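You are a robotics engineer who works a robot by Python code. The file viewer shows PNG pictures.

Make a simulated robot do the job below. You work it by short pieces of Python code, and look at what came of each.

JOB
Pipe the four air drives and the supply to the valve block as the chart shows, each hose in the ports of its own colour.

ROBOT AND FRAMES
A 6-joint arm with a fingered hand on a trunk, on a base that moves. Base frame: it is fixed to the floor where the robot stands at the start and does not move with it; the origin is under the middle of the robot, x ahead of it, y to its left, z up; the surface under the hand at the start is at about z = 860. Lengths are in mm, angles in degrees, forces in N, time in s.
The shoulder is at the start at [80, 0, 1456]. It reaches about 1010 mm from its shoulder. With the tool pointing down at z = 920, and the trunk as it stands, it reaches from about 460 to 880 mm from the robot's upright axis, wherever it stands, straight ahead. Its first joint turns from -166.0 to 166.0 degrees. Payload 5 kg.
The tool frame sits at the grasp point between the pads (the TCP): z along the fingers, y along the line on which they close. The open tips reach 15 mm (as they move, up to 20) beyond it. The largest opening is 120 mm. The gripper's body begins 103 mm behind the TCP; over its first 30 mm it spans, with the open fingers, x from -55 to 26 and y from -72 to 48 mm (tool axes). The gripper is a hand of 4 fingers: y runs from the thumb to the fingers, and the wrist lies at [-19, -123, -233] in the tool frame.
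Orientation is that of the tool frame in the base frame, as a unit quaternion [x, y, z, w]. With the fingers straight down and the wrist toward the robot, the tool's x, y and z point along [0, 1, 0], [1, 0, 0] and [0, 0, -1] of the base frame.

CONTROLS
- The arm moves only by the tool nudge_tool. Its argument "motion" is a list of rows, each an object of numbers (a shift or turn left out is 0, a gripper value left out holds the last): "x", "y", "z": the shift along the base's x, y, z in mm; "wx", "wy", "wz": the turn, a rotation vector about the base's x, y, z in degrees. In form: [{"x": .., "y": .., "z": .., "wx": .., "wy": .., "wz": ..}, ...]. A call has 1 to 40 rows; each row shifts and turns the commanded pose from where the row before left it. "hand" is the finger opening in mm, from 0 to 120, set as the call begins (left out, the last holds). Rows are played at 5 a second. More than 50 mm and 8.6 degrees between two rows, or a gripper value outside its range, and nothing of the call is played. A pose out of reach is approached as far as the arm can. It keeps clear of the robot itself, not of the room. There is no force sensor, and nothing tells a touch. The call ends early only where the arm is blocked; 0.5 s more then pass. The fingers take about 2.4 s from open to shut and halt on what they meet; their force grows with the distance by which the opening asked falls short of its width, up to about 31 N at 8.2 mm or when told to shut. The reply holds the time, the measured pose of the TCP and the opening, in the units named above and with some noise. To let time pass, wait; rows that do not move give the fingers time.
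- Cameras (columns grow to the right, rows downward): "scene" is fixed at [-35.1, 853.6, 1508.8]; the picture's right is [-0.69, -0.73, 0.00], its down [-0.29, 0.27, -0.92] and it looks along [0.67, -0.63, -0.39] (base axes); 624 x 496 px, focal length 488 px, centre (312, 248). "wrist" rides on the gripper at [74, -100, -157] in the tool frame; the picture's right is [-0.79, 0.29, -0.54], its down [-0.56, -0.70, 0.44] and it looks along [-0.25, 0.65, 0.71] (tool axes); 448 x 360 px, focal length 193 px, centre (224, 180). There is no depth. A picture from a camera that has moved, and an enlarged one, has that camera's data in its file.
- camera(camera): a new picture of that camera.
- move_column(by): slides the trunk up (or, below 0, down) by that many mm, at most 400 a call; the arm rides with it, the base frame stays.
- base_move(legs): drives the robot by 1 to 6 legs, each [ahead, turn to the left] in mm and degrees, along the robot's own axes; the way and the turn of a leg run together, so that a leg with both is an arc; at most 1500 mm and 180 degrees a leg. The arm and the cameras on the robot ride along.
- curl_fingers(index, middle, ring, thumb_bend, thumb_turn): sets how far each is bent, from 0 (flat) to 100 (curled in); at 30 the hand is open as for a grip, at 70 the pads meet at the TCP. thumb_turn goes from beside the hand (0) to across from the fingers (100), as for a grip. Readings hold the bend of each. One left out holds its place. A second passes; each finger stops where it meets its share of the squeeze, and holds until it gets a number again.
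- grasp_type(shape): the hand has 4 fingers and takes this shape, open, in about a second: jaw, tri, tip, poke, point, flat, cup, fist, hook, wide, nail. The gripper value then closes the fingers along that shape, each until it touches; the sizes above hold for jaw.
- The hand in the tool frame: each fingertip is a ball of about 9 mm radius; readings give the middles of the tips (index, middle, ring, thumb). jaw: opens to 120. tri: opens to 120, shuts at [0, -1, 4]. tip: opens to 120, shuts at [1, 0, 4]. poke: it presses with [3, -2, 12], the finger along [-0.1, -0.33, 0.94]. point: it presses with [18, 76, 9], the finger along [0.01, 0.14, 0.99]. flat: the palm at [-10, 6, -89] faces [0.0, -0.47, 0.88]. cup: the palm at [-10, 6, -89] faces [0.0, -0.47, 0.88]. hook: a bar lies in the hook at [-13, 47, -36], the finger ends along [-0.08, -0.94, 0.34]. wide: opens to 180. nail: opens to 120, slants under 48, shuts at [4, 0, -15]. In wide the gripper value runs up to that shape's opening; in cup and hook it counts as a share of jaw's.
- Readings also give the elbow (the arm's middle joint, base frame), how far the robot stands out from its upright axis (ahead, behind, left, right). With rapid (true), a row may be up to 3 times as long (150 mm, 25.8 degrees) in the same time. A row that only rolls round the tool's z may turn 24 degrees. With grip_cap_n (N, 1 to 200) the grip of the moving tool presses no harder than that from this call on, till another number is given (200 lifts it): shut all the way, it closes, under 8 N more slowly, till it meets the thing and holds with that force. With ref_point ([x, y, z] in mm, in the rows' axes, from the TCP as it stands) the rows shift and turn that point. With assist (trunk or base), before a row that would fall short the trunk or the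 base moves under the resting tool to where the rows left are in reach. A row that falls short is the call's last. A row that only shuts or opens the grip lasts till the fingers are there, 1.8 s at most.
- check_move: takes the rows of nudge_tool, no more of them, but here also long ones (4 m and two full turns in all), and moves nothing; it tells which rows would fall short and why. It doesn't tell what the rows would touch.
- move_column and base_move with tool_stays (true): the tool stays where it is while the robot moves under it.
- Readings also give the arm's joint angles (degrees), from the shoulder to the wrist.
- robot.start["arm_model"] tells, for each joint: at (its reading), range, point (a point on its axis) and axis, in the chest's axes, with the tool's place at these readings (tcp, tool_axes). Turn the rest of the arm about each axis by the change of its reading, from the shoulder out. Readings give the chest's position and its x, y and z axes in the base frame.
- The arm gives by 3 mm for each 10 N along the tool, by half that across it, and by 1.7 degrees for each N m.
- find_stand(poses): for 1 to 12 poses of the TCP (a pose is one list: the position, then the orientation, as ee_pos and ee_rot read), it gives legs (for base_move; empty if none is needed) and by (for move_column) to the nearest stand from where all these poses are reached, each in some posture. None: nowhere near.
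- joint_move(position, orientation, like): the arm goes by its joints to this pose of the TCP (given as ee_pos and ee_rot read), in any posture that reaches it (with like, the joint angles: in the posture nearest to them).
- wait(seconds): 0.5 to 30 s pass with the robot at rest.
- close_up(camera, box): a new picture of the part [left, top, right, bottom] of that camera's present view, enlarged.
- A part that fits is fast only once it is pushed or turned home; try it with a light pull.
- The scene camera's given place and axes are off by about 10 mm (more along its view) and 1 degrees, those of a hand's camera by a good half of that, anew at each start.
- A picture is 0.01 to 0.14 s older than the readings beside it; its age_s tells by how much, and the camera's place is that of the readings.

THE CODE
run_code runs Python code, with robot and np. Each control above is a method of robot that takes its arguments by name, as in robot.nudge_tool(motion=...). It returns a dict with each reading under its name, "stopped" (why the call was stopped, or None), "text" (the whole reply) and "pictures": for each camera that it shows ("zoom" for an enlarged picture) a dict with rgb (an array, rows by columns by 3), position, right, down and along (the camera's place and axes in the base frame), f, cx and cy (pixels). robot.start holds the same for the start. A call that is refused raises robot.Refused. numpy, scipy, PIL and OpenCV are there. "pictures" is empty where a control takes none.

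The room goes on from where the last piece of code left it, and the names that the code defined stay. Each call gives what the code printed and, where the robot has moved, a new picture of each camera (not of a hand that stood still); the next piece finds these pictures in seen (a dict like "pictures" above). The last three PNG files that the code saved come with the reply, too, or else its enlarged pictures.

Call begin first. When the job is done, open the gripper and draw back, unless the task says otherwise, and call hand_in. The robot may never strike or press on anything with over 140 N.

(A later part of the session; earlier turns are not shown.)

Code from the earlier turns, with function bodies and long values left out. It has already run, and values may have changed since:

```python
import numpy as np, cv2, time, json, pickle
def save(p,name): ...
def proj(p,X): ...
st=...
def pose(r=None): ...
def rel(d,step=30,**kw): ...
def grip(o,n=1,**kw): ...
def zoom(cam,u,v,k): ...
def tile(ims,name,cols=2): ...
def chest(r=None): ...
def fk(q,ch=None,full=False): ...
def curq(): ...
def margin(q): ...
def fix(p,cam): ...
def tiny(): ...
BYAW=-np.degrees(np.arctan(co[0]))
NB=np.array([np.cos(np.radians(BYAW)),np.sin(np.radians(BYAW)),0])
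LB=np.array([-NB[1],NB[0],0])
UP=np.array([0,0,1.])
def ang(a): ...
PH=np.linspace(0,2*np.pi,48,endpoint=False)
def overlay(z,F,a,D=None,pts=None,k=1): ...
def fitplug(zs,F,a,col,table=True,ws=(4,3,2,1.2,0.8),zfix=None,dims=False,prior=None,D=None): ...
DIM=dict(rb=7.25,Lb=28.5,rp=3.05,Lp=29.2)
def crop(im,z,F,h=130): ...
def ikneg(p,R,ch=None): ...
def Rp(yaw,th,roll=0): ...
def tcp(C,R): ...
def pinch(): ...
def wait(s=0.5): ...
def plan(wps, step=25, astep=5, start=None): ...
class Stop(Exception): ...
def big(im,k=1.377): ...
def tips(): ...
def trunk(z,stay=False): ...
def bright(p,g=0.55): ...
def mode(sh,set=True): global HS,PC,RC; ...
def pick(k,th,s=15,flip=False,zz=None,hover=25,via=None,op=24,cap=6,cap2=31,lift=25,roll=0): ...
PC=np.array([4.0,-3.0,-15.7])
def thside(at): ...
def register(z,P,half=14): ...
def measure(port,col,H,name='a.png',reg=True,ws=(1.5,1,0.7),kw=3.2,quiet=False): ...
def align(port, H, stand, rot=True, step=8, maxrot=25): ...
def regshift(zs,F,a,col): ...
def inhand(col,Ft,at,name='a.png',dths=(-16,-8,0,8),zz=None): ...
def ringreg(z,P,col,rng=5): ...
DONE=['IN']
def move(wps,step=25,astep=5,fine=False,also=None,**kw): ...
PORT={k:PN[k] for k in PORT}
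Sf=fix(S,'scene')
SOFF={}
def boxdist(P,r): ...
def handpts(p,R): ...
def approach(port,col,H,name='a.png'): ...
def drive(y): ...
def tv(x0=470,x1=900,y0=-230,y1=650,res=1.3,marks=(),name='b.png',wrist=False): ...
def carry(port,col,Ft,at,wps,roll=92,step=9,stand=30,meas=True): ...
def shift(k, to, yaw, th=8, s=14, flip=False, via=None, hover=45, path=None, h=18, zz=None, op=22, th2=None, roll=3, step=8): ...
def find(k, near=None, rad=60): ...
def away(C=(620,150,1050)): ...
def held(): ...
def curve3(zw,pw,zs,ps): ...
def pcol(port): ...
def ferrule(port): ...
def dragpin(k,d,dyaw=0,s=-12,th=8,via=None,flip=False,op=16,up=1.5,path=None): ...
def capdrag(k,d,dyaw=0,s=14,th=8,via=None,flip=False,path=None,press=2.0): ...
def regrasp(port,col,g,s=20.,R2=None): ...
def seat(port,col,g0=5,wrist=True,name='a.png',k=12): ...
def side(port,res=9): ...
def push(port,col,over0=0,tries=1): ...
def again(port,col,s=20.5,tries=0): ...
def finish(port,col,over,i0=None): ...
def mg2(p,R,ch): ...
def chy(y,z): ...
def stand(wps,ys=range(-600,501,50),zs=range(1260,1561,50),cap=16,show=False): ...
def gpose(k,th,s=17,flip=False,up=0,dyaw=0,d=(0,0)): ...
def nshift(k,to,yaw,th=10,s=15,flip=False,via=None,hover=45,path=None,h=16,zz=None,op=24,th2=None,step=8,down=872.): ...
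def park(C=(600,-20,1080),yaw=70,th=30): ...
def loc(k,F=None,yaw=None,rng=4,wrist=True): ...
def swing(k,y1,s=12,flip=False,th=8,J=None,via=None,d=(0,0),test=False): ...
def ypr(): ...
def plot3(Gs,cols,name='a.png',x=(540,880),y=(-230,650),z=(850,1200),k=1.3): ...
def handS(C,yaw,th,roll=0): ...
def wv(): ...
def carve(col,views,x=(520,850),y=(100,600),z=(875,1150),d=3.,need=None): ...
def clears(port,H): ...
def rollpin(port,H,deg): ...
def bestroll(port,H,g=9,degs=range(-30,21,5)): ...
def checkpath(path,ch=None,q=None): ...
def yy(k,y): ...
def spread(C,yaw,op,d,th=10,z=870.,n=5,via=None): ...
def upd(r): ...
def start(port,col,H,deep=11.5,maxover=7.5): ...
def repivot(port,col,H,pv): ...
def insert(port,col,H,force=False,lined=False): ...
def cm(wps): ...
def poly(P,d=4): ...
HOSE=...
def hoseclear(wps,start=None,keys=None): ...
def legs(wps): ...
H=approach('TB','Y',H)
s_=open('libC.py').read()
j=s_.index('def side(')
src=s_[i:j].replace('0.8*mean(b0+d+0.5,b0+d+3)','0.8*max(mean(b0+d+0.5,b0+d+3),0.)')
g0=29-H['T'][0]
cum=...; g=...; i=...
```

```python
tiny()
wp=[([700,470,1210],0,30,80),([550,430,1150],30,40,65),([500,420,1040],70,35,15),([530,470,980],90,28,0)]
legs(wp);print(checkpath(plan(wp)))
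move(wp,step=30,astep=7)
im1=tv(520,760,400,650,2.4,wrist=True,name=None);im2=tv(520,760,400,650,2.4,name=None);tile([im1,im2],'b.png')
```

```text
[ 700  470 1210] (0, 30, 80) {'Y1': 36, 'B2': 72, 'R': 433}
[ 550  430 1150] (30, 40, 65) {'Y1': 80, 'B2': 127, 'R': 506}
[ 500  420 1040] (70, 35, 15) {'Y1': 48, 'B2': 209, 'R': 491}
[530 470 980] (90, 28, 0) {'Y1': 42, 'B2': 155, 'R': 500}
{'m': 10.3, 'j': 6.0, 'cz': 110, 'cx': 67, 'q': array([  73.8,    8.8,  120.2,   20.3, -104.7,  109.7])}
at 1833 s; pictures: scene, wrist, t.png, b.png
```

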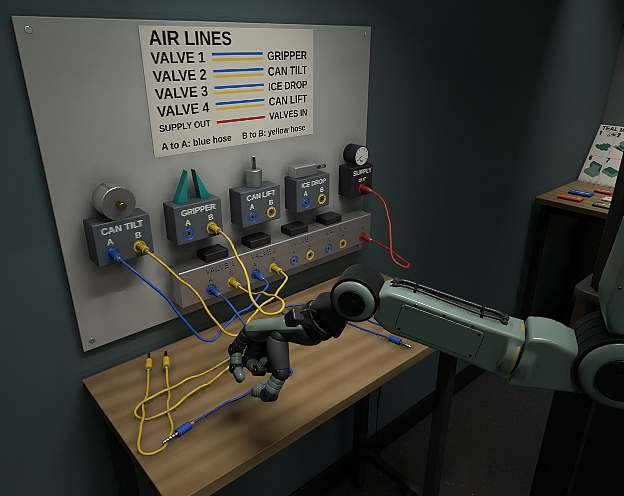

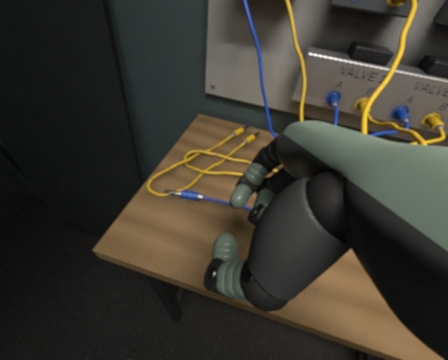

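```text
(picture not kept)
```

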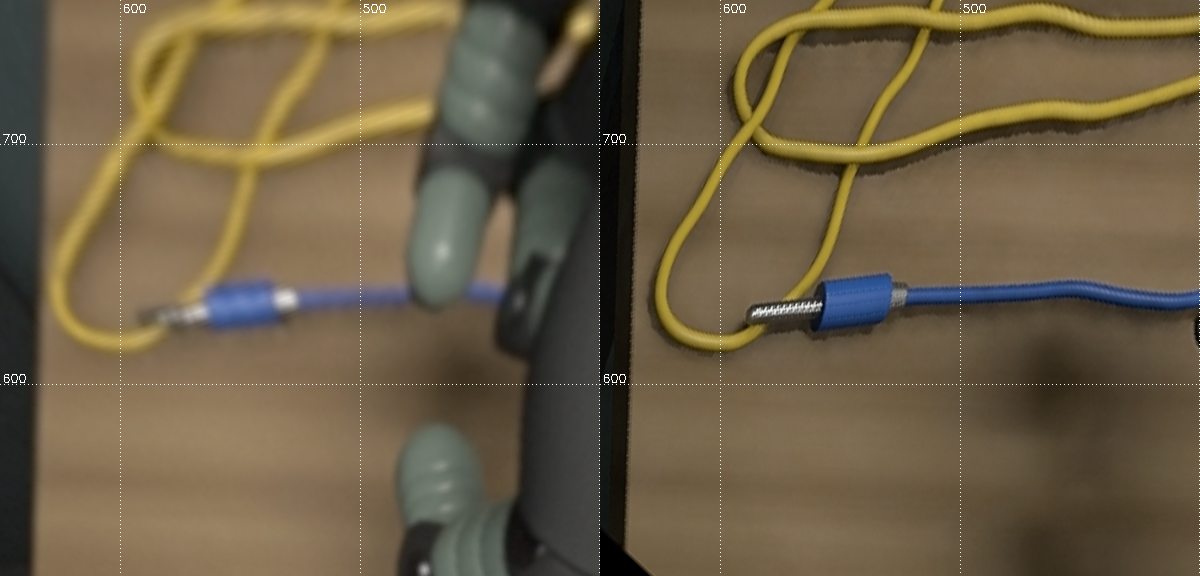

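```python
tiny()
tile(loc('B1b',(631,560),97),'a.png');drive(250)
capdrag('B1b',(-72,-12),dyaw=15,via=[([620,540,930],97,10,0)])
mode('nail');move([([530,480,980],95,25,0)])
tile(loc('B1b',rng=16),'a.png')
tv(480,760,380,650,2.4,marks=['B1b'])
```

```text
B1b [628.  561.7 868. ] [97.8  0.3] {'n': [100, 96], 'N': [102, 96], 'med': [0.1, 0.13], 'reg': 0.84}
base [81.8, 249.4, 1536.7] 88.8 None
drag err [ 1.2 -0.6 -0.4] open 6.6 idx [2.0, 11.6, 4.8] thumb [0.5, -12.8, 3.6]
B1b [782.  579.6 867.3] [68.3  0. ] {'n': [0, 0], 'N': [0, 0], 'med': [None, None], 'reg': -0.0}
at 1860 s; pictures: scene, wrist, t.png, a.png, b.png
```

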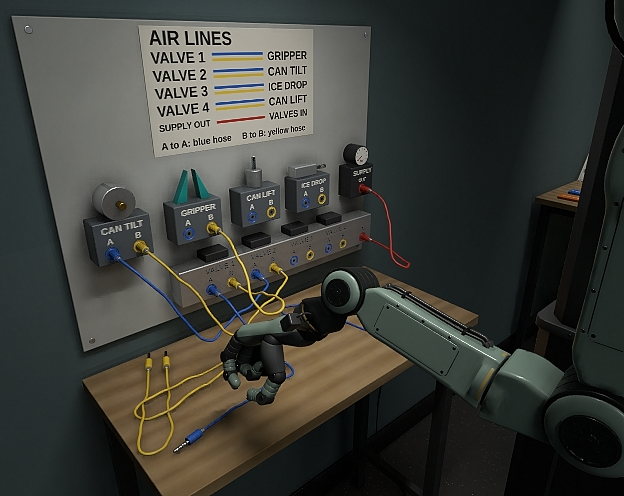

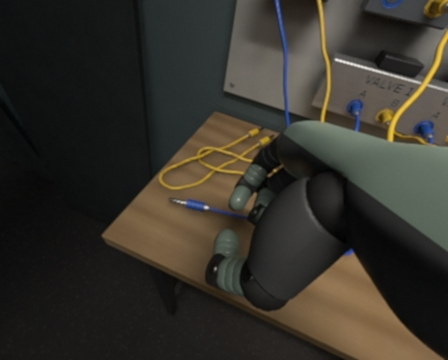

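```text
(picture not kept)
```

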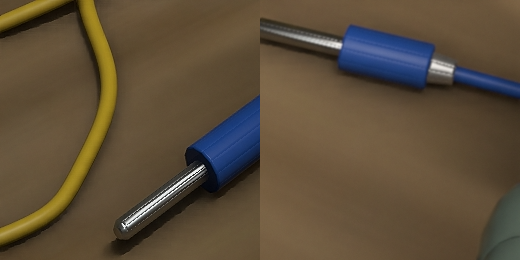

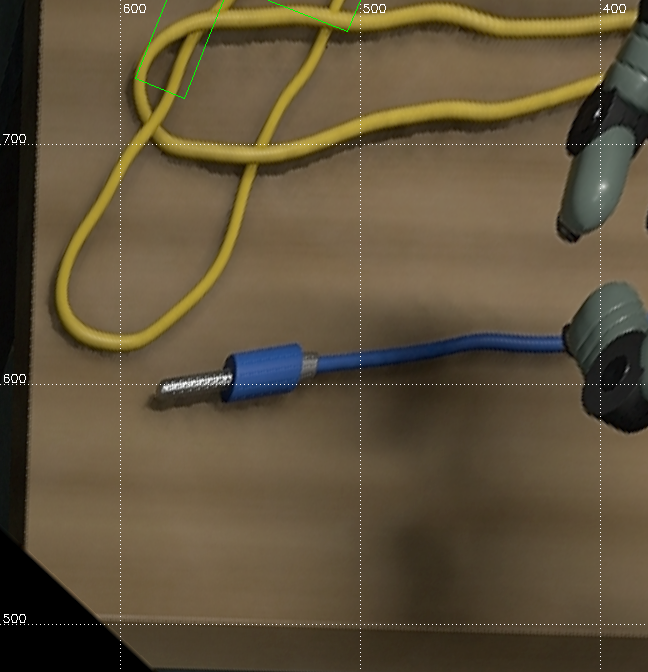

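```python
tiny()
tile(loc('B1b',(600,555),101),'a.png')
HOSE['Y4']=poly([(852,487,1135),(815,487,1133),(760,420,1020),(715,350,930),(715,260,925),(780,175,975),(843,167,990)])
for roll in (-20,-10,0,10,20,40,60):
  for th in (26,34):
    wp=[(PORT['GA']-NB*78,BYAW,th,roll),(PORT['GA']-NB*14,BYAW,th,roll)]
    R=Rp(BYAW,th,roll);P_,r=handpts(tcp(PORT['GA']-NB*19,R),R)
    print(roll,th,stand(wp,ys=range(0,501,100),zs=[1460,1510,1560]),hoseclear(wp[1:],start=(wp[0][0],np.array(wp[0][1:])),keys=['Y1','Y4']),boxdist(P_,r)[-4:].min().round())
```

```text
B1b [599.  557.1 867.3] [99.6 -0.2] {'n': [104, 98], 'N': [105, 98], 'med': [0.1, 0.04], 'reg': 0.88}
-20 26 (300, 1510, 18.8) {'Y1': 10, 'Y4': 19} -8.0
-20 34 (249, 1510, 21.2) {'Y1': 9, 'Y4': 19} 14.0
-10 26 (300, 1560, 20.6) {'Y1': 2, 'Y4': 27} -4.0
-10 34 (249, 1560, 21.3) {'Y1': 1, 'Y4': 26} 15.0
0 26 (249, 1560, 18.1) {'Y1': -4, 'Y4': 37} 14.0
0 34 (249, 1560, 23.1) {'Y1': -4, 'Y4': 35} 26.0
10 26 (249, 1560, 17.1) {'Y1': -6, 'Y4': 42} 34.0
10 34 (249, 1560, 22.2) {'Y1': -6, 'Y4': 42} 42.0
20 26 (249, 1560, 16.5) {'Y1': -7, 'Y4': 48} 44.0
20 34 (249, 1560, 21.6) {'Y1': -7, 'Y4': 48} 63.0
40 26 (249, 1560, 16.9) {'Y1': -5, 'Y4': 63} 44.0
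40 34 (249, 1560, 21.9) {'Y1': -5, 'Y4': 63} 58.0
60 26 (249, 1560, 20.2) {'Y1': -5, 'Y4': 78} 36.0
60 34 (249, 1560, 24.9) {'Y1': -4, 'Y4': 78} 49.0
at 1860 s; pictures: t.png, a.png
```

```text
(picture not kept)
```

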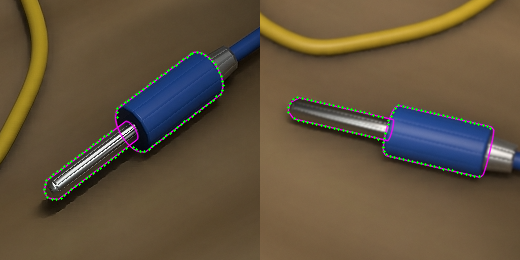

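```python
tiny()
legs([gpose('B1b',30,up=25),gpose('B1b',30),([600,540,950],95,30,0),([640,500,1080],55,30,0),([700,420,1170],8,30,-5),(PORT['GA']-NB*78+[0,0,0],BYAW,30,-8)])
Ft,at=pick('B1b',30,s=18.5,op=22,lift=22,zz=868.6)
Ft,at=inhand('B',Ft,at,dths=(-8,0,8))
```

```text
[602. 540. 895.] (np.float64(99.55456661125612), 30, 0) {'Y1': 58, 'B2': 90, 'R': 526, 'Y4': 109}
[602. 540. 870.] (np.float64(99.55456661125612), 30, 0) {'Y1': 68, 'B2': 93, 'R': 526, 'Y4': 113}
[600 540 950] (95, 30, 0) {'Y1': 69, 'B2': 92, 'R': 530, 'Y4': 106}
[ 640  500 1080] (55, 30, 0) {'Y1': 54, 'B2': 84, 'R': 557, 'Y4': 94}
[ 700  420 1170] (8, 30, -5) {'Y1': 72, 'B2': 95, 'R': 508, 'Y4': 94}
[ 771.  383. 1135.] (np.float64(-1.7604767376933141), 30, -8) {'Y1': 13, 'B2': 80, 'R': 465, 'Y4': 41}
pick err [-1.   0.1  1.7] open 8.5 idx [4.8, 12.0, -15.3] thumb [3.2, -16.6, -16.7]
open 5.7 idx [6.7, 10.4, -13.6] thumb [2.4, -16.8, -15.4]
F [598.6 558.2 886.1] dir [101.9   0. ] th/side [30.  -5.3] grip s -20.0 off [-1.8 -0.   3.2] [69, 80] [72, 84]
at 1870 s; pictures: scene, wrist, t.png, a.png
```

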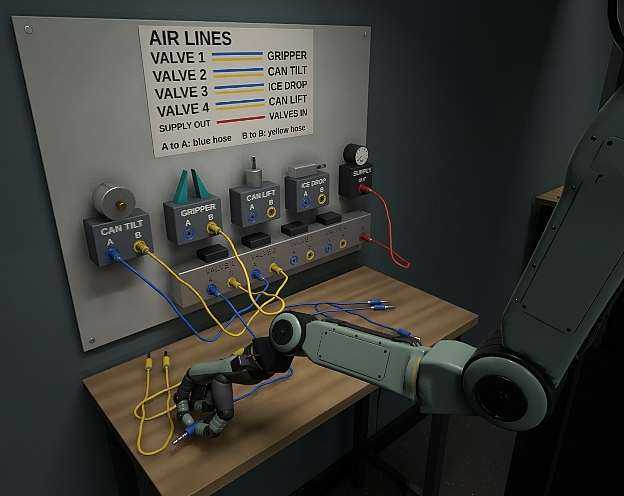

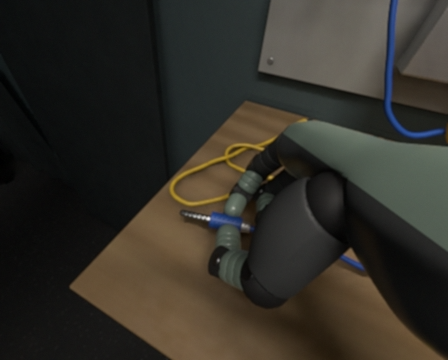

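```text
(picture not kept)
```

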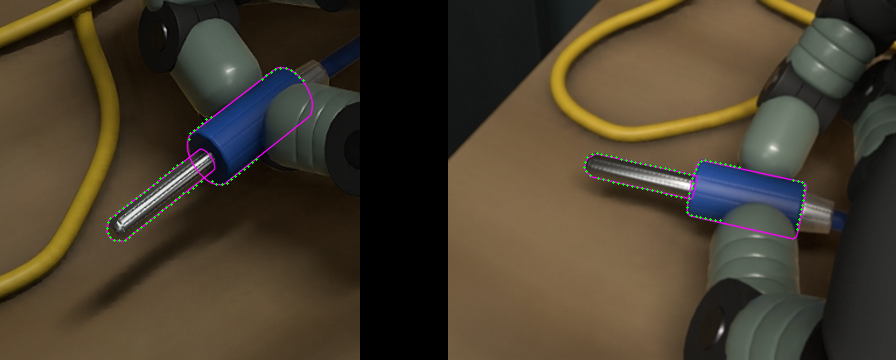

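```python
tiny()
for k in ['GA','LA','LB','IA','IB','V3A','V3B','V4A','V4B']:
    z=fix(zoom('scene',*proj(Sf,PORT[k]),8),'scene');_,e=register(z,PORT[k],5);print(k,e,SOFF.get(k))
    if e is not None: SOFF[k]=e
H=carry('GA','B',Ft,at,[([600,540,950],95,0),([640,500,1080],55,0),([700,420,1165],8,-5)],roll=-7)
```

```text
GA [-0.  0. -0.] None
LA [0. 0. 0.] None
LB [0. 0. 0.] None
IA [ 0.  0. -0.] None
IB [0. 0. 0.] None
V3A [ 0.  0. -0.] None
V3B [-0.  0. -0.] None
V4A [-0. -0. -0.] None
V4B [-0.  0. -0.] None
open 6.4 idx [5.3, 10.3, -14.1] thumb [4.4, -15.9, -16.4]
GA tip(n,l,z) [-31.4  -1.3  -0.3] dir [-1.8  2.1] th/side [28.1 -1.1] s -20.1 off [-1.7 -1.2  3. ] d [-0.  -0.8  0.6] hole True True [20, 57] [23, 60]
Traceback (most recent call last):
  File "code192", line 5, in <module>
    H=carry('GA','B',Ft,at,[([600,540,950],95,0),([640,500,1080],55,0),([700,420,1165],8,-5)],roll=-7)
Stop: poor fit
at 1881 s; pictures: scene, wrist, t.png, a.png
```

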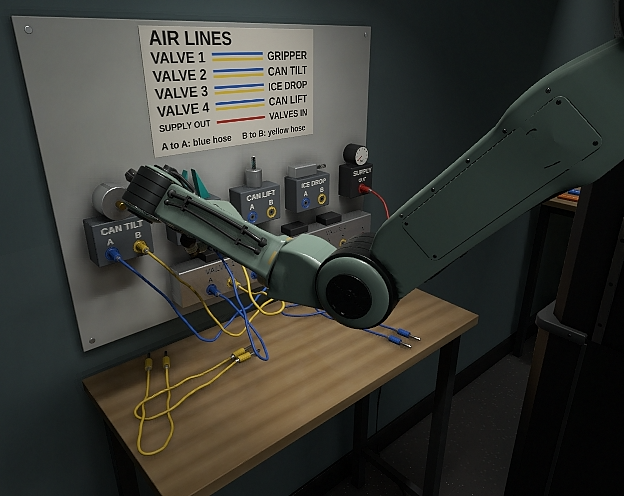

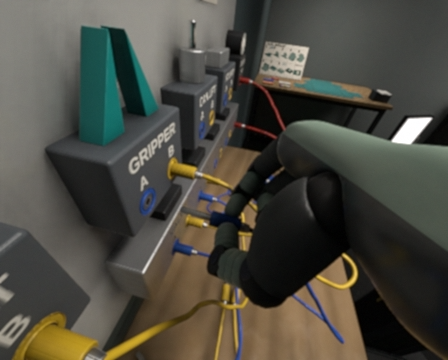

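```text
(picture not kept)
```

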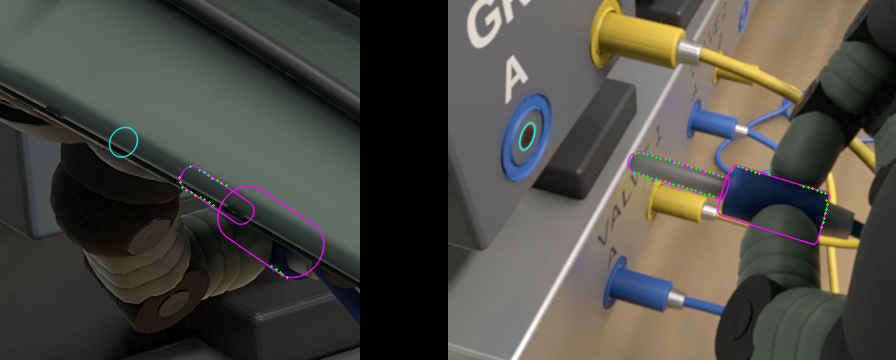

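```python
tiny()
def sight(X,C,R,ch):
    q=ikneg(tcp(C,R),R,ch)
    if q is None: return None
    _,_,pts,_=fk(q,ch,True);o=Sf['position'];v=(X-o)/np.linalg.norm(X-o)
    A=np.array([pts[2]+(pts[4]-pts[2])*s for s in np.linspace(0,1,12)]);d=np.linalg.norm(np.cross(A-o,v),axis=1)/((A-o)@v)*np.linalg.norm(X-o)
    return round(d.min()),round(margin(q))
R=Rp(BYAW,28,-7)
print(st.r['chest position'],sight(PORT['GA']-NB*40,pinch(),R,chest()))
for y in (250,150,50,-50):
    print(y,[(z,sight(PORT['GA']-NB*20,PORT['GA']-NB*52,R,chy(y,z)),sight(PORT['GA']-NB*30,PORT['GA']-NB*18,R,chy(y,z))) for z in (1460,1510,1560)])
```

```text
[82.7, 248.5, 1537.1] (56, 17)
250 [(1460, (37, 14), (48, 18)), (1510, (53, 18), (70, 22)), (1560, (72, 23), (96, 20))]
150 [(1460, (65, 12), (85, 16)), (1510, (80, 17), (110, 7)), (1560, (98, 16), None)]
50 [(1460, (106, -3), None), (1510, None, None), (1560, None, None)]
-50 [(1460, None, None), (1510, None, None), (1560, None, None)]
at 1881 s; pictures: t.png
```

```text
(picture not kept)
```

```python
tiny()
trunk(1560,True);drive(215);tips()
H=dict(F=Ft,a=at,d=np.zeros(3));H=measure('GA','B',H,dths=(-4,0,4))
```

```text
base [82.3, 214.9, 1559.3] 88.8 None
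open 6.3 idx [5.3, 10.3, -14.1] thumb [4.4, -15.9, -16.4]
GA tip(n,l,z) [-31.1  -1.1  -0.8] dir [1.7 6.4] th/side [23.4 -3.9] s -18.8 off [-2.9  1.6  7. ] d [ 0.  -0.8  0.6] hole True True [22, 73] [31, 81]
Traceback (most recent call last):
  File "code194", line 3, in <module>
    H=dict(F=Ft,a=at,d=np.zeros(3));H=measure('GA','B',H,dths=(-4,0,4))
                                      ~~~~~~~^^^^^^^^^^^^^^^^^^^^^^^^^^
Stop: poor fit
at 1884 s; pictures: scene, wrist, t.png, a.png
```

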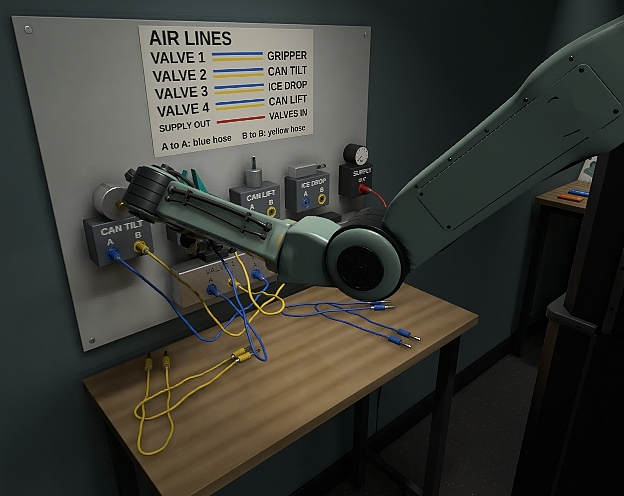

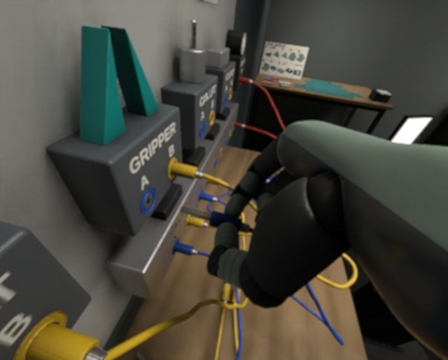

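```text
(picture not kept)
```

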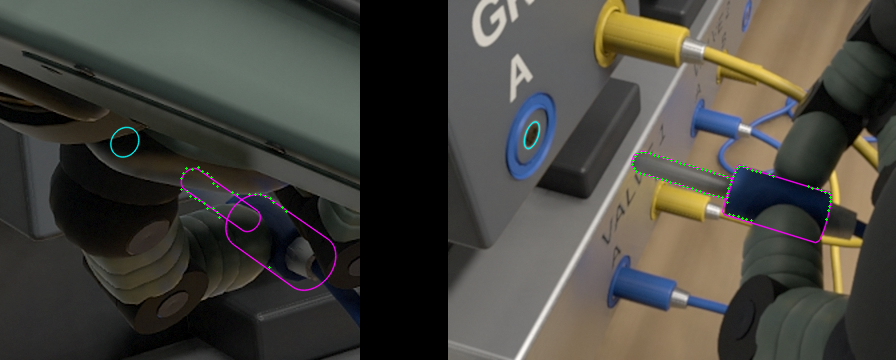

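```python
tiny()
C0=pinch();e0=ypr();print(C0,e0)
move([(C0+[0,8,6],BYAW+28,22,0)],step=8,astep=3)
Ft,at=inhand('B',Ft,at,dths=(-4,0,4))
```

```text
[ 769.5  384.2 1135.3] [-1.8 30.  -6.9]
F [ 786.   400.6 1134.9] dir [25.4 -6.1] th/side [27.9 -2.5] grip s -19.8 off [-2.4  1.4  4.7] [29, 60] [36, 64]
at 1887 s; pictures: scene, wrist, t.png, a.png
```

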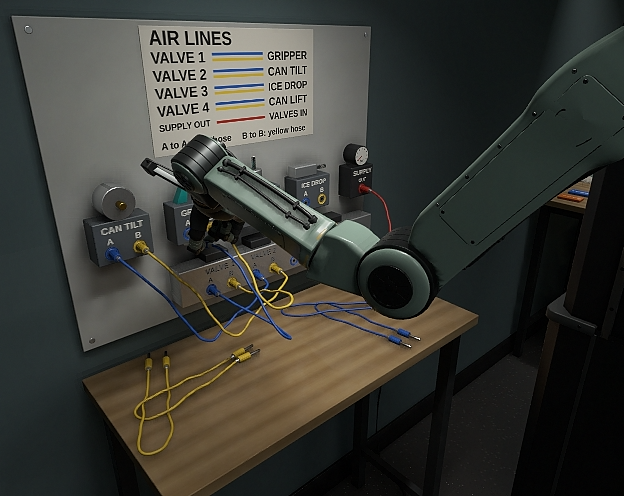

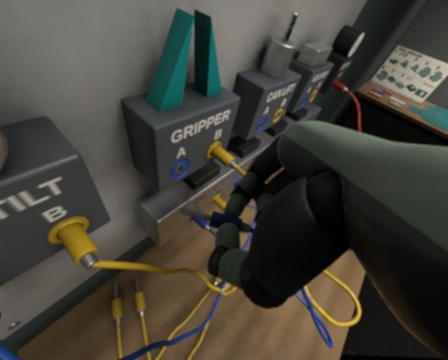

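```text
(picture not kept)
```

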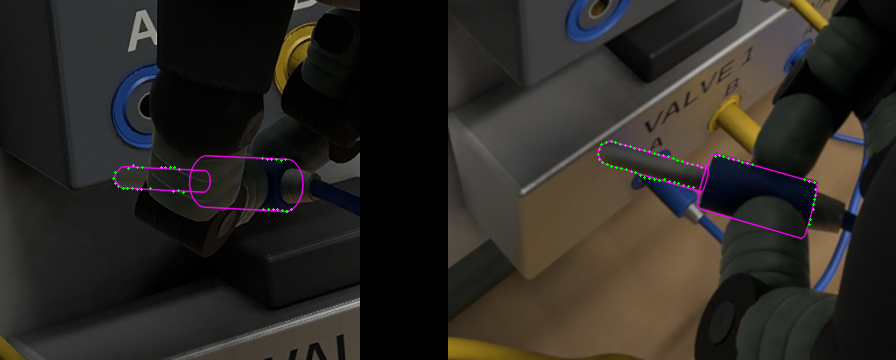

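```python
tiny()
src='''
def measure_w(port,col,H,name='a.png',kw=3.2):
    if not held(): raise Stop('plug lost')
    P=PORT[port];p,R=pose();F=p+H['d']+R.apply(H['F']);a=R.apply(H['a']);Wf=wv()
    zw=fix(zoom('wrist',*proj(Wf,F+a*16-H['d']),kw),'wrist');zw['position']=zw['position']+H['d'];ew=None
    if (P-F)@NB>DIM['Lp']+2.5 and (P-zw['position'])@NB>0.22*np.linalg.norm(P-zw['position']): zw,ew=register(zw,P,7)
    if ew is None and (P-F)@NB>12 and (P-zw['position'])@NB>0.05*np.linalg.norm(P-zw['position']): zw,ew=ringreg(zw,P,col)
    if ew is not None: H['d']=H['d']+ew;F=F+ew
    F0,a0=F.copy(),a.copy();ey=R.apply([0,1,0])
    def prior(F,a): return np.repeat([(F-F0)@ey*0.6,((F+29*a)-(F0+29*a0))@ey*0.6],12)
    F,a,info,pts=fitplug([zw],F,a,col,table=False,ws=(2,1.2,0.7),prior=prior)
    H['F']=R.inv().apply(F-p-H['d']);H['a']=R.inv().apply(a);H['info']=dict(n=info['n']*2);T=F+a*29-P;s=(PC-H['F'])@H['a'];H['T']=np.array([T@NB,T@LB,T[2]])
    print(port,'tip',H['T'],'dir',np.round(np.array(ang(a))-[BYAW,0],1),'th/side',np.round(thside(H['a']),1),'s %.1f'%s,'off',H['F']+s*H['a']-PC,'d',H['d'],ew is not None,info['n'],info['N'])
    zs=fix(zoom('scene',*proj(Sf,(F+P)/2),8),'scene');ims=[]
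    for z,q in zip((zs,zw),(None,pts[0])):
        im=overlay(dict(z,rgb=bright(z,0.5)),F,a,None,q);uv=proj(z,P+4*(np.cos(PH)[:,None]*LB+np.sin(PH)[:,None]*UP));cv2.polylines(im,[np.round((uv-0.5)*16).astype(np.int32)],True,(0,255,255),1,cv2.LINE_AA,4);ims.append(im)
    ims[0]=crop(ims[0],zs,(F+P)/2,180);st.ims=ims
    if name: tile(ims,name)
    return H
def seat_w(port,col,g0=5,wrist=True,name='a.png',k=4):
    P=PORT[port];d=st.H['d'];zw=fix(zoom('wrist',*proj(wv(),P-NB*(g0+12)-d),k),'wrist');zw['position']=zw['position']+d
    F,_=regshift([zw],P-NB*g0,NB,col);g=(P-F)@NB;D=dict(DIM);D['Lp']=max(g,2.);v=F-zw['position'];v-=NB*(v@NB);v/=np.linalg.norm(v)
    def prior(F,a): return np.repeat([(F-P)@v*0.5,a@v*15],10)
    F,a,info,pts=fitplug([zw],F-v*((F-P)@v),NB,col,table=False,ws=(2.5,1.5,0.8),prior=prior,D=D);g=(P-F)@NB
    zs=fix(zoom('scene',*proj(Sf,P-NB*(g+18)),12),'scene')
    st.ims=[overlay(dict(zs,rgb=bright(zs,0.5)),F,a,D,None)[68:428,72:552],overlay(dict(zw,rgb=bright(zw,0.55)),F,a,D,pts[0])]
    if name: tile(st.ims,name)
    print('gap %.1f n%d pn %.1f;'%(g,info['n'][0],(pinch()-P)@NB),end=' ');return g
'''
open('libD.py','a').write(src);exec(src)
move([(C0+[0,0,3],BYAW-2,28,-4)],step=8,astep=3)
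H=dict(F=Ft,a=at,d=np.zeros(3));H=measure_w('GA','B',H,name=None)
align('GA',H,12);H=measure_w('GA','B',H);clears('GA',H)
```

```text
GA tip [-31.1  -4.4  -2.7] dir [-2.1  0.3] th/side [27.8 -2.7] s -20.4 off [-2.9  1.6  5.6] d [-0.9 -0.3 -0.2] True [68] [74]
GA tip [-14.    1.3   0.1] dir [-0.   0.1] th/side [27.9 -2.7] s -18.5 off [-3.   1.5  5.8] d [-0.6 -0.7  0.2] True [66] [75]
[(19, 26, 27), (12, 21, 20), (0, 14, 8)] [(0, 13.6), (4, 19.9), (8, 27.7), (12, 36.2), (16, 45.1)] [ 66.8  41.1  60.8 -49.9 -95.  116.9]
at 1893 s; pictures: scene, wrist, t.png, a.png
```

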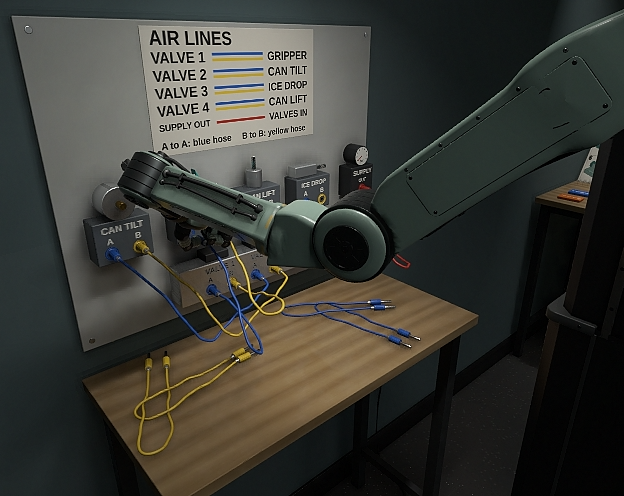

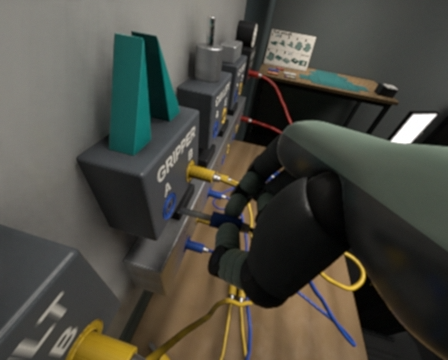

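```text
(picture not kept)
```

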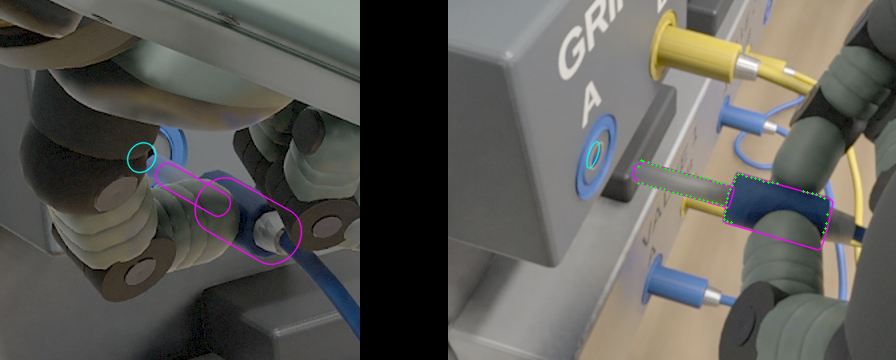

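```python
tiny()
p,R=pose();F=p+H['d']+R.apply(H['F']);a=R.apply(H['a']);cam=wv()['position'];u=(F-cam)/np.linalg.norm(F-cam);print(u)
zs=fix(zoom('scene',*proj(Sf,F-a*8),16),'scene');base=bright(zs,0.45);ims=[]
def circ(im,z,C,a,r,c):
    e1=np.cross(a,UP);e1/=np.linalg.norm(e1);e2=np.cross(a,e1);uv=proj(z,C+r*(np.cos(PH)[:,None]*e1+np.sin(PH)[:,None]*e2));cv2.polylines(im,[np.round((uv-0.5)*16).astype(np.int32)],True,c,1,cv2.LINE_AA,4)
for t in (None,0,-2.5,-5):
    im=base.copy()
    if t is not None:
        G=F+u*t;im=overlay(dict(zs,rgb=im),G,a,None,None);circ(im,zs,G-a*28.3,a,5.4,(0,255,0));circ(im,zs,G-a*36,a,3.8,(0,255,0))
    ims.append(im[60:440,60:560])
tile(ims,'a.png')
```

```text
[ 0.1 -0.6 -0.8]
at 1893 s; pictures: t.png, a.png
```

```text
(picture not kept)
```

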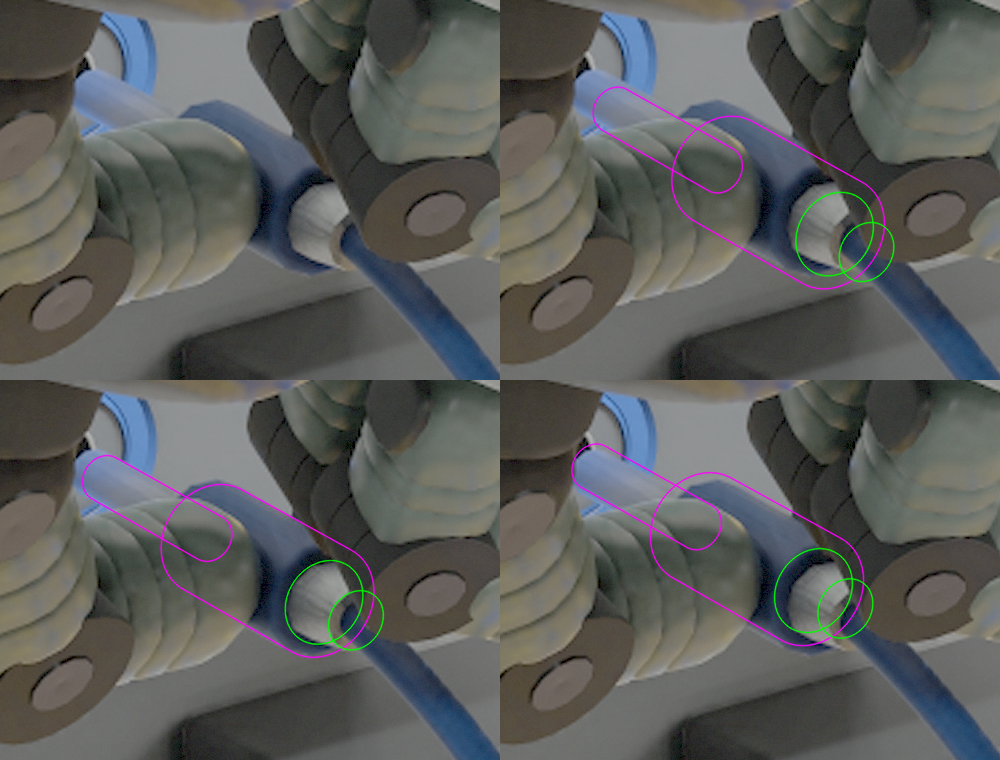

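```python
tiny()
Tn=F+29*a-3.7*u;Rn=F-30*a-2.7*u;a=(Tn-Rn)/np.linalg.norm(Tn-Rn);F=Tn-29*a
H['F']=R.inv().apply(F-p-H['d']);H['a']=R.inv().apply(a)
align('GA',H,3)
def chk(ts=(None,0,-1.5,1.5)):
    p,R=pose();F=p+H['d']+R.apply(H['F']);a=R.apply(H['a']);zs=fix(zoom('scene',*proj(Sf,F-a*6),16),'scene');base=bright(zs,0.45);ims=[]
    for t in ts:
        im=base.copy()
        if t is not None:
            G=F+u*t;im=overlay(dict(zs,rgb=im),G,a,None,None);circ(im,zs,G-a*28.3,a,5.4,(0,255,0));circ(im,zs,PORT['GA'],NB,4,(0,255,255))
        ims.append(im[60:440,60:560])
    tile(ims,'b.png')
H=measure_w('GA','B',H);chk()
```

```text
GA tip [-1.1 -3.4 -1. ] dir [ 0.  -0.2] th/side [27.1 -3.3] s -19.0 off [-2.8  0.2  5.5] d [ 0.4 -2.4  1.7] True [68] [76]
at 1894 s; pictures: scene, wrist, t.png, a.png, b.png
```

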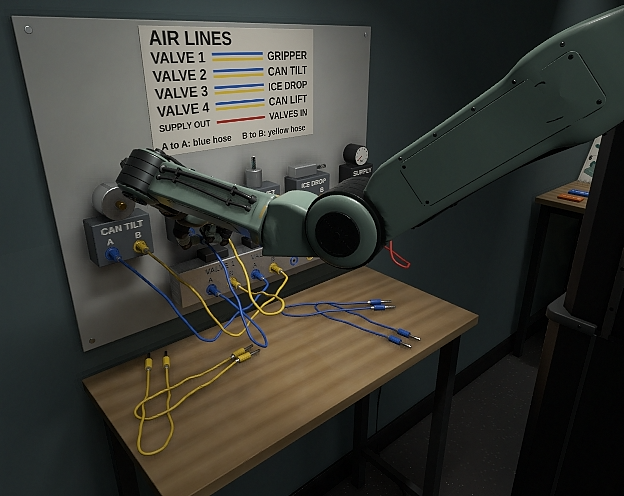

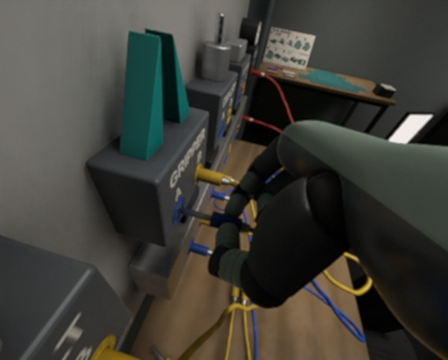

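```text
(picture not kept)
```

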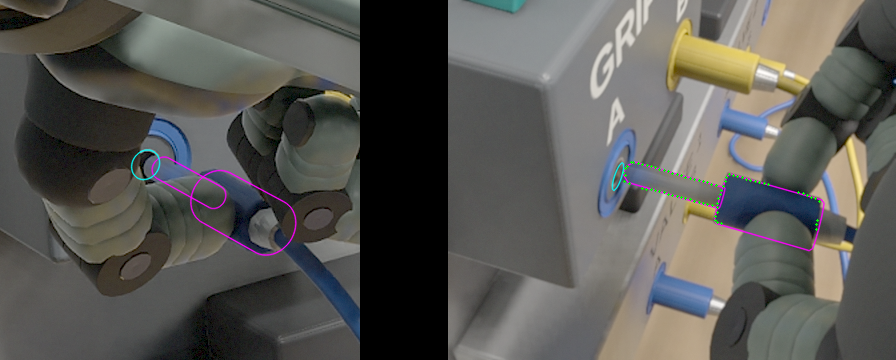

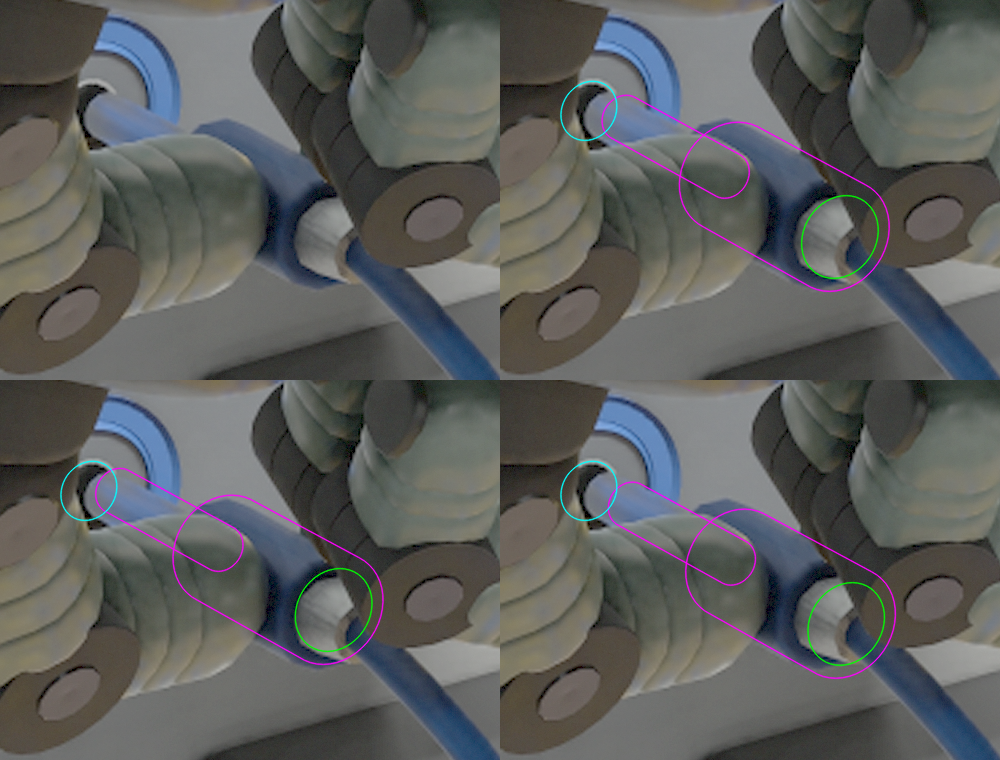

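```python
tiny()
zw=fix(zoom('wrist',*proj(wv(),PORT['GA']-NB*10),6),'wrist');save(big(bright(zw,0.55),2),'a.png');print(pinch()-PORT['GA'])
```

```text
[-49.6   1.3   3.6]
at 1894 s; pictures: t.png, a.png
```

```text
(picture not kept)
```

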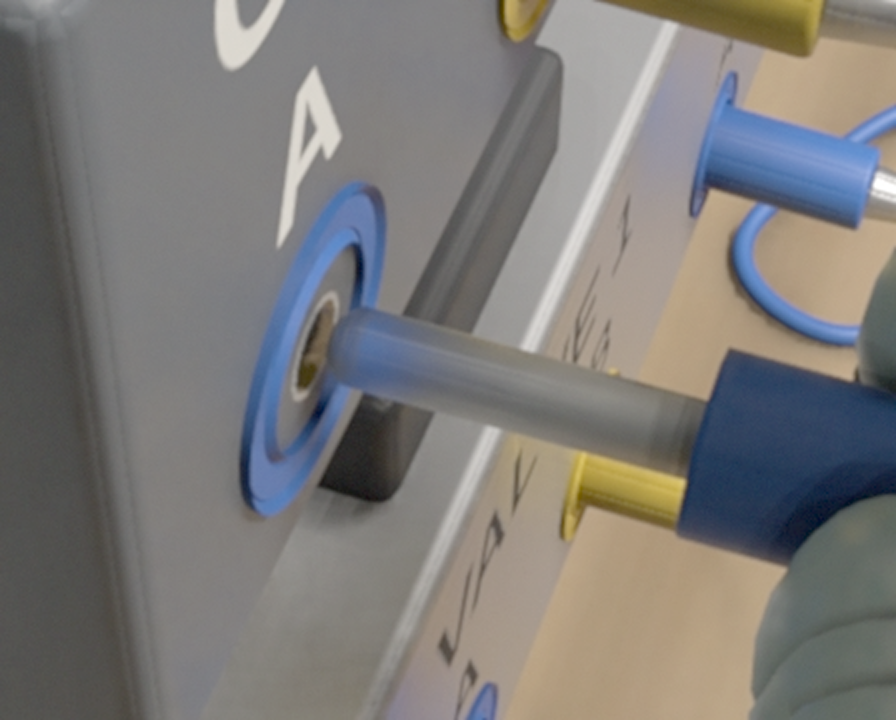

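```python
tiny()
rel(LB*0.6-UP*0.45);wait();H['d']=np.array([-0.3,-0.6,0.3]);st.H=H
cum=0
for d in (11,5,4):
    rel(NB*d,step=1.5);cum+=d;wait();g=seat_w('GA','B',32-cum);print('over %.1f'%(cum-(32-g)));tips()
    if cum-(32-g)>5: break
st.g=g
```

```text
gap 20.3 n50 pn -38.4; over -0.7
open 5.9 idx [7.2, 11.1, -13.4] thumb [3.5, -16.7, -17.2]
gap 16.5 n50 pn -35.1; over 0.5
open 5.1 idx [6.3, 10.1, -13.9] thumb [3.5, -16.7, -17.2]
gap 12.9 n43 pn -31.8; over 0.9
open 5.2 idx [6.3, 10.1, -13.9] thumb [4.2, -16.2, -17.6]
at 1902 s; pictures: scene, wrist, t.png, a.png
```

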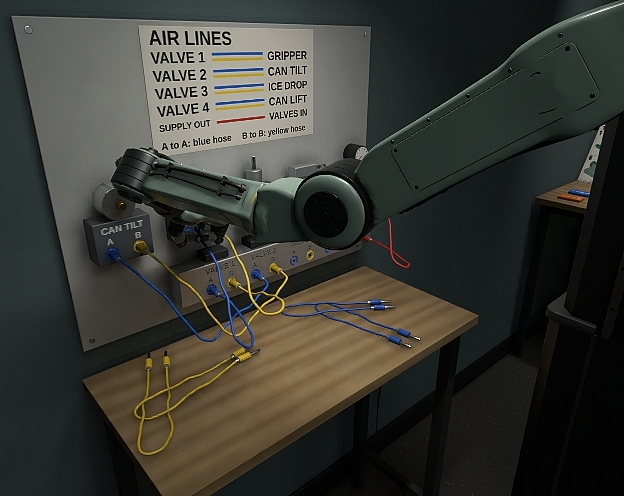

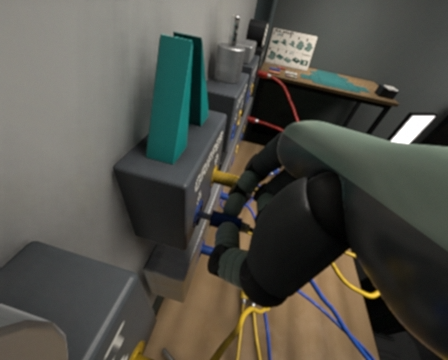

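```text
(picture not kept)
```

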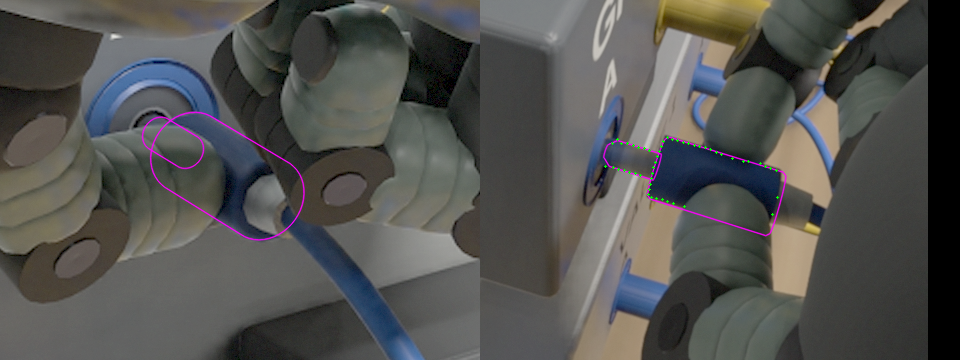

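```python
tiny()
print(curq());trunk(1520,True);print(curq());g=g0=seat_w('GA','B',13);cum=0
for i in range(5):
    over=cum-(g0-g)
    if (g<0.3 and over>6) or over>11.5: break
    gp=g;d=min(max(g,0)+max(8-over,2),8,13.5-over+max(g,0)*0.3);rel(NB*d,step=2);cum+=d;wait();g=seat_w('GA','B',max(g-d+4,0));print('over %.1f'%(cum-(g0-g)));tips()
st.over=cum-(g0-g);st.g=g
```

```text
[ 68.2  47.6  48.3 -49.  -91.1 120.2]
[ 68.2  48.   53.6 -49.2 -94.9 115.8]
gap 12.5 n41 pn -31.3; gap 7.8 n36 pn -24.8; over 3.3
open 5.8 idx [6.3, 10.1, -13.9] thumb [2.8, -15.7, -16.3]
gap -0.9 n22 pn -17.8; over 2.6
open 5.7 idx [6.3, 10.1, -13.9] thumb [3.5, -16.0, -16.5]
gap -1.6 n31 pn -16.9; over 7.3
open 6.3 idx [5.6, 11.2, -13.8] thumb [2.0, -15.0, -18.8]
at 1909 s; pictures: scene, wrist, t.png, a.png
```

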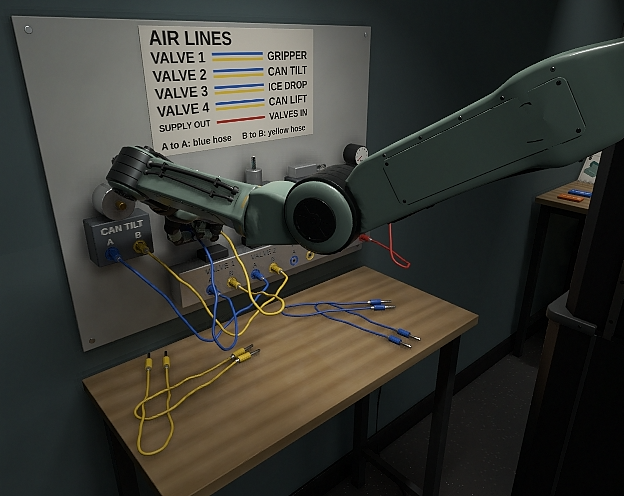

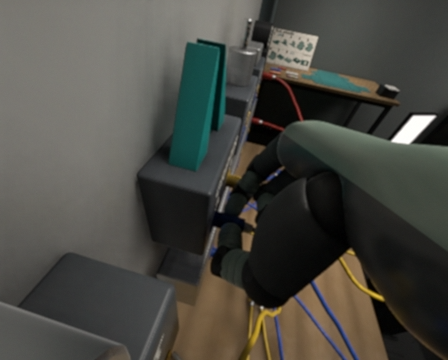

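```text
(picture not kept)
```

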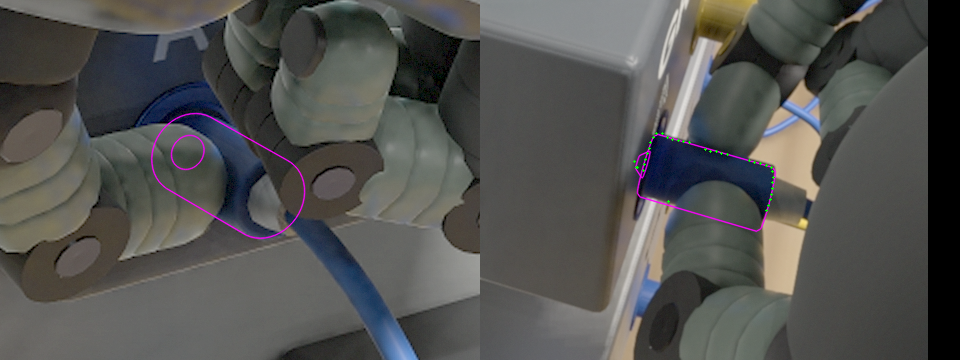

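```python
tiny()
rel(NB*2.5,step=1.5);wait();g=seat_w('GA','B',0,name=None)
rel(-NB*7,step=3);grip(0,3,grip_cap_n=5);rel(-NB*5,step=2);wait();g=seat_w('GA','B',0,name=None)
grip(21,3,grip_cap_n=31);rel(-NB*3+UP*28,step=5);wait();sv=side('GA');sv2=side('GB')
rel(-NB*30+UP*35,step=10);wait();tile([sv,sv2],'a.png')
```

```text
gap -1.8 n29 pn -16.4; gap -0.1 n29 pn -16.6;
at 1919 s; pictures: scene, wrist, t.png, a.png
```

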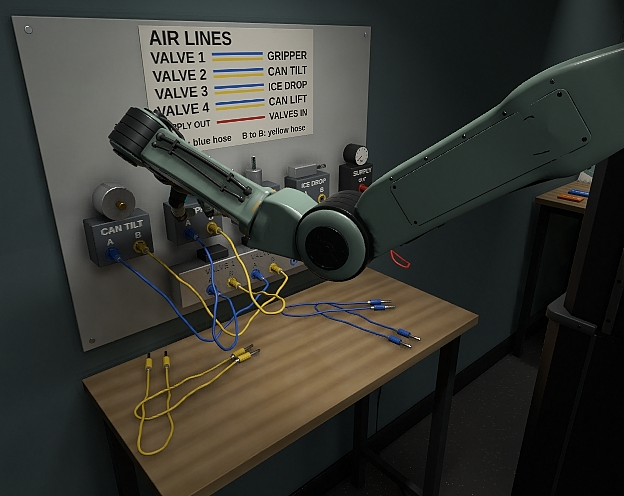

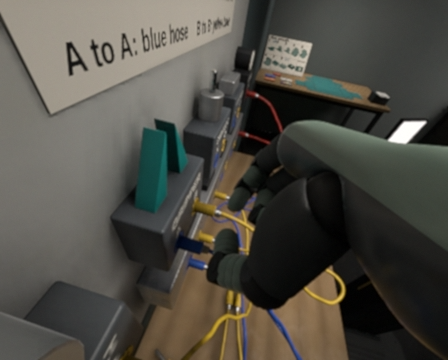

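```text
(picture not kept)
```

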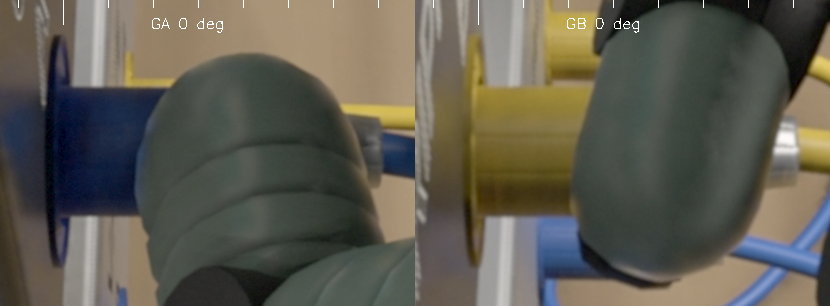

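```python
tiny()
DONE.append('GA');trunk(1560,True)
wp=[([700,390,1200],10,38,10),([540,400,1160],35,42,40),([480,420,1060],65,38,10)]
print(checkpath(plan(wp)));move(wp,step=30,astep=7)
V=[fix(zoom('scene',*proj(Sf,[700,350,1000]),2.0),'scene'),wv()]
move([([490,560,1020],60,35,0)],step=30);V.append(wv())
move([([480,380,1040],70,35,0),([500,220,1040],70,35,0)],step=30);V.append(wv());V[0]=fix(zoom('scene',*proj(Sf,[700,350,1000]),2.0),'scene')
GY=carve('Y',V,y=(120,600),z=(885,1150));GB_=carve('B',V,y=(120,600),z=(885,1150))
plot3([GY,GB_],[(255,230,0),(80,130,255)],y=(100,650),x=(500,880),k=1.5)
tv(450,900,-230,650,1.4)
```

```text
{'m': 11.7, 'j': 10.5, 'cz': 183, 'cx': 61, 'q': array([  85.1,    1.8,  131. ,   10.2, -103.3,   92.7])}
at 1931 s; pictures: scene, wrist, t.png, a.png, b.png
```

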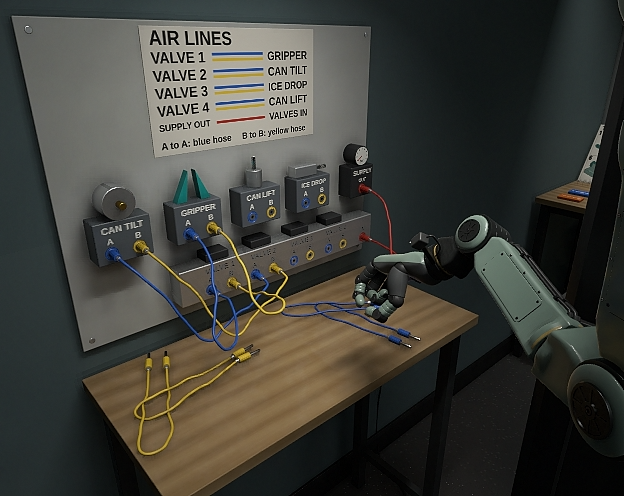

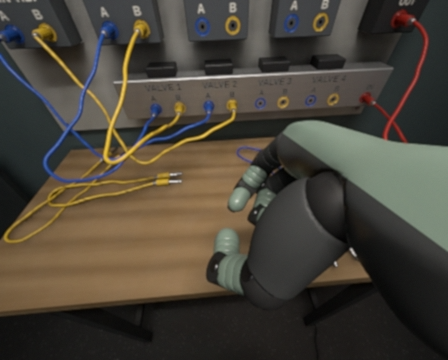

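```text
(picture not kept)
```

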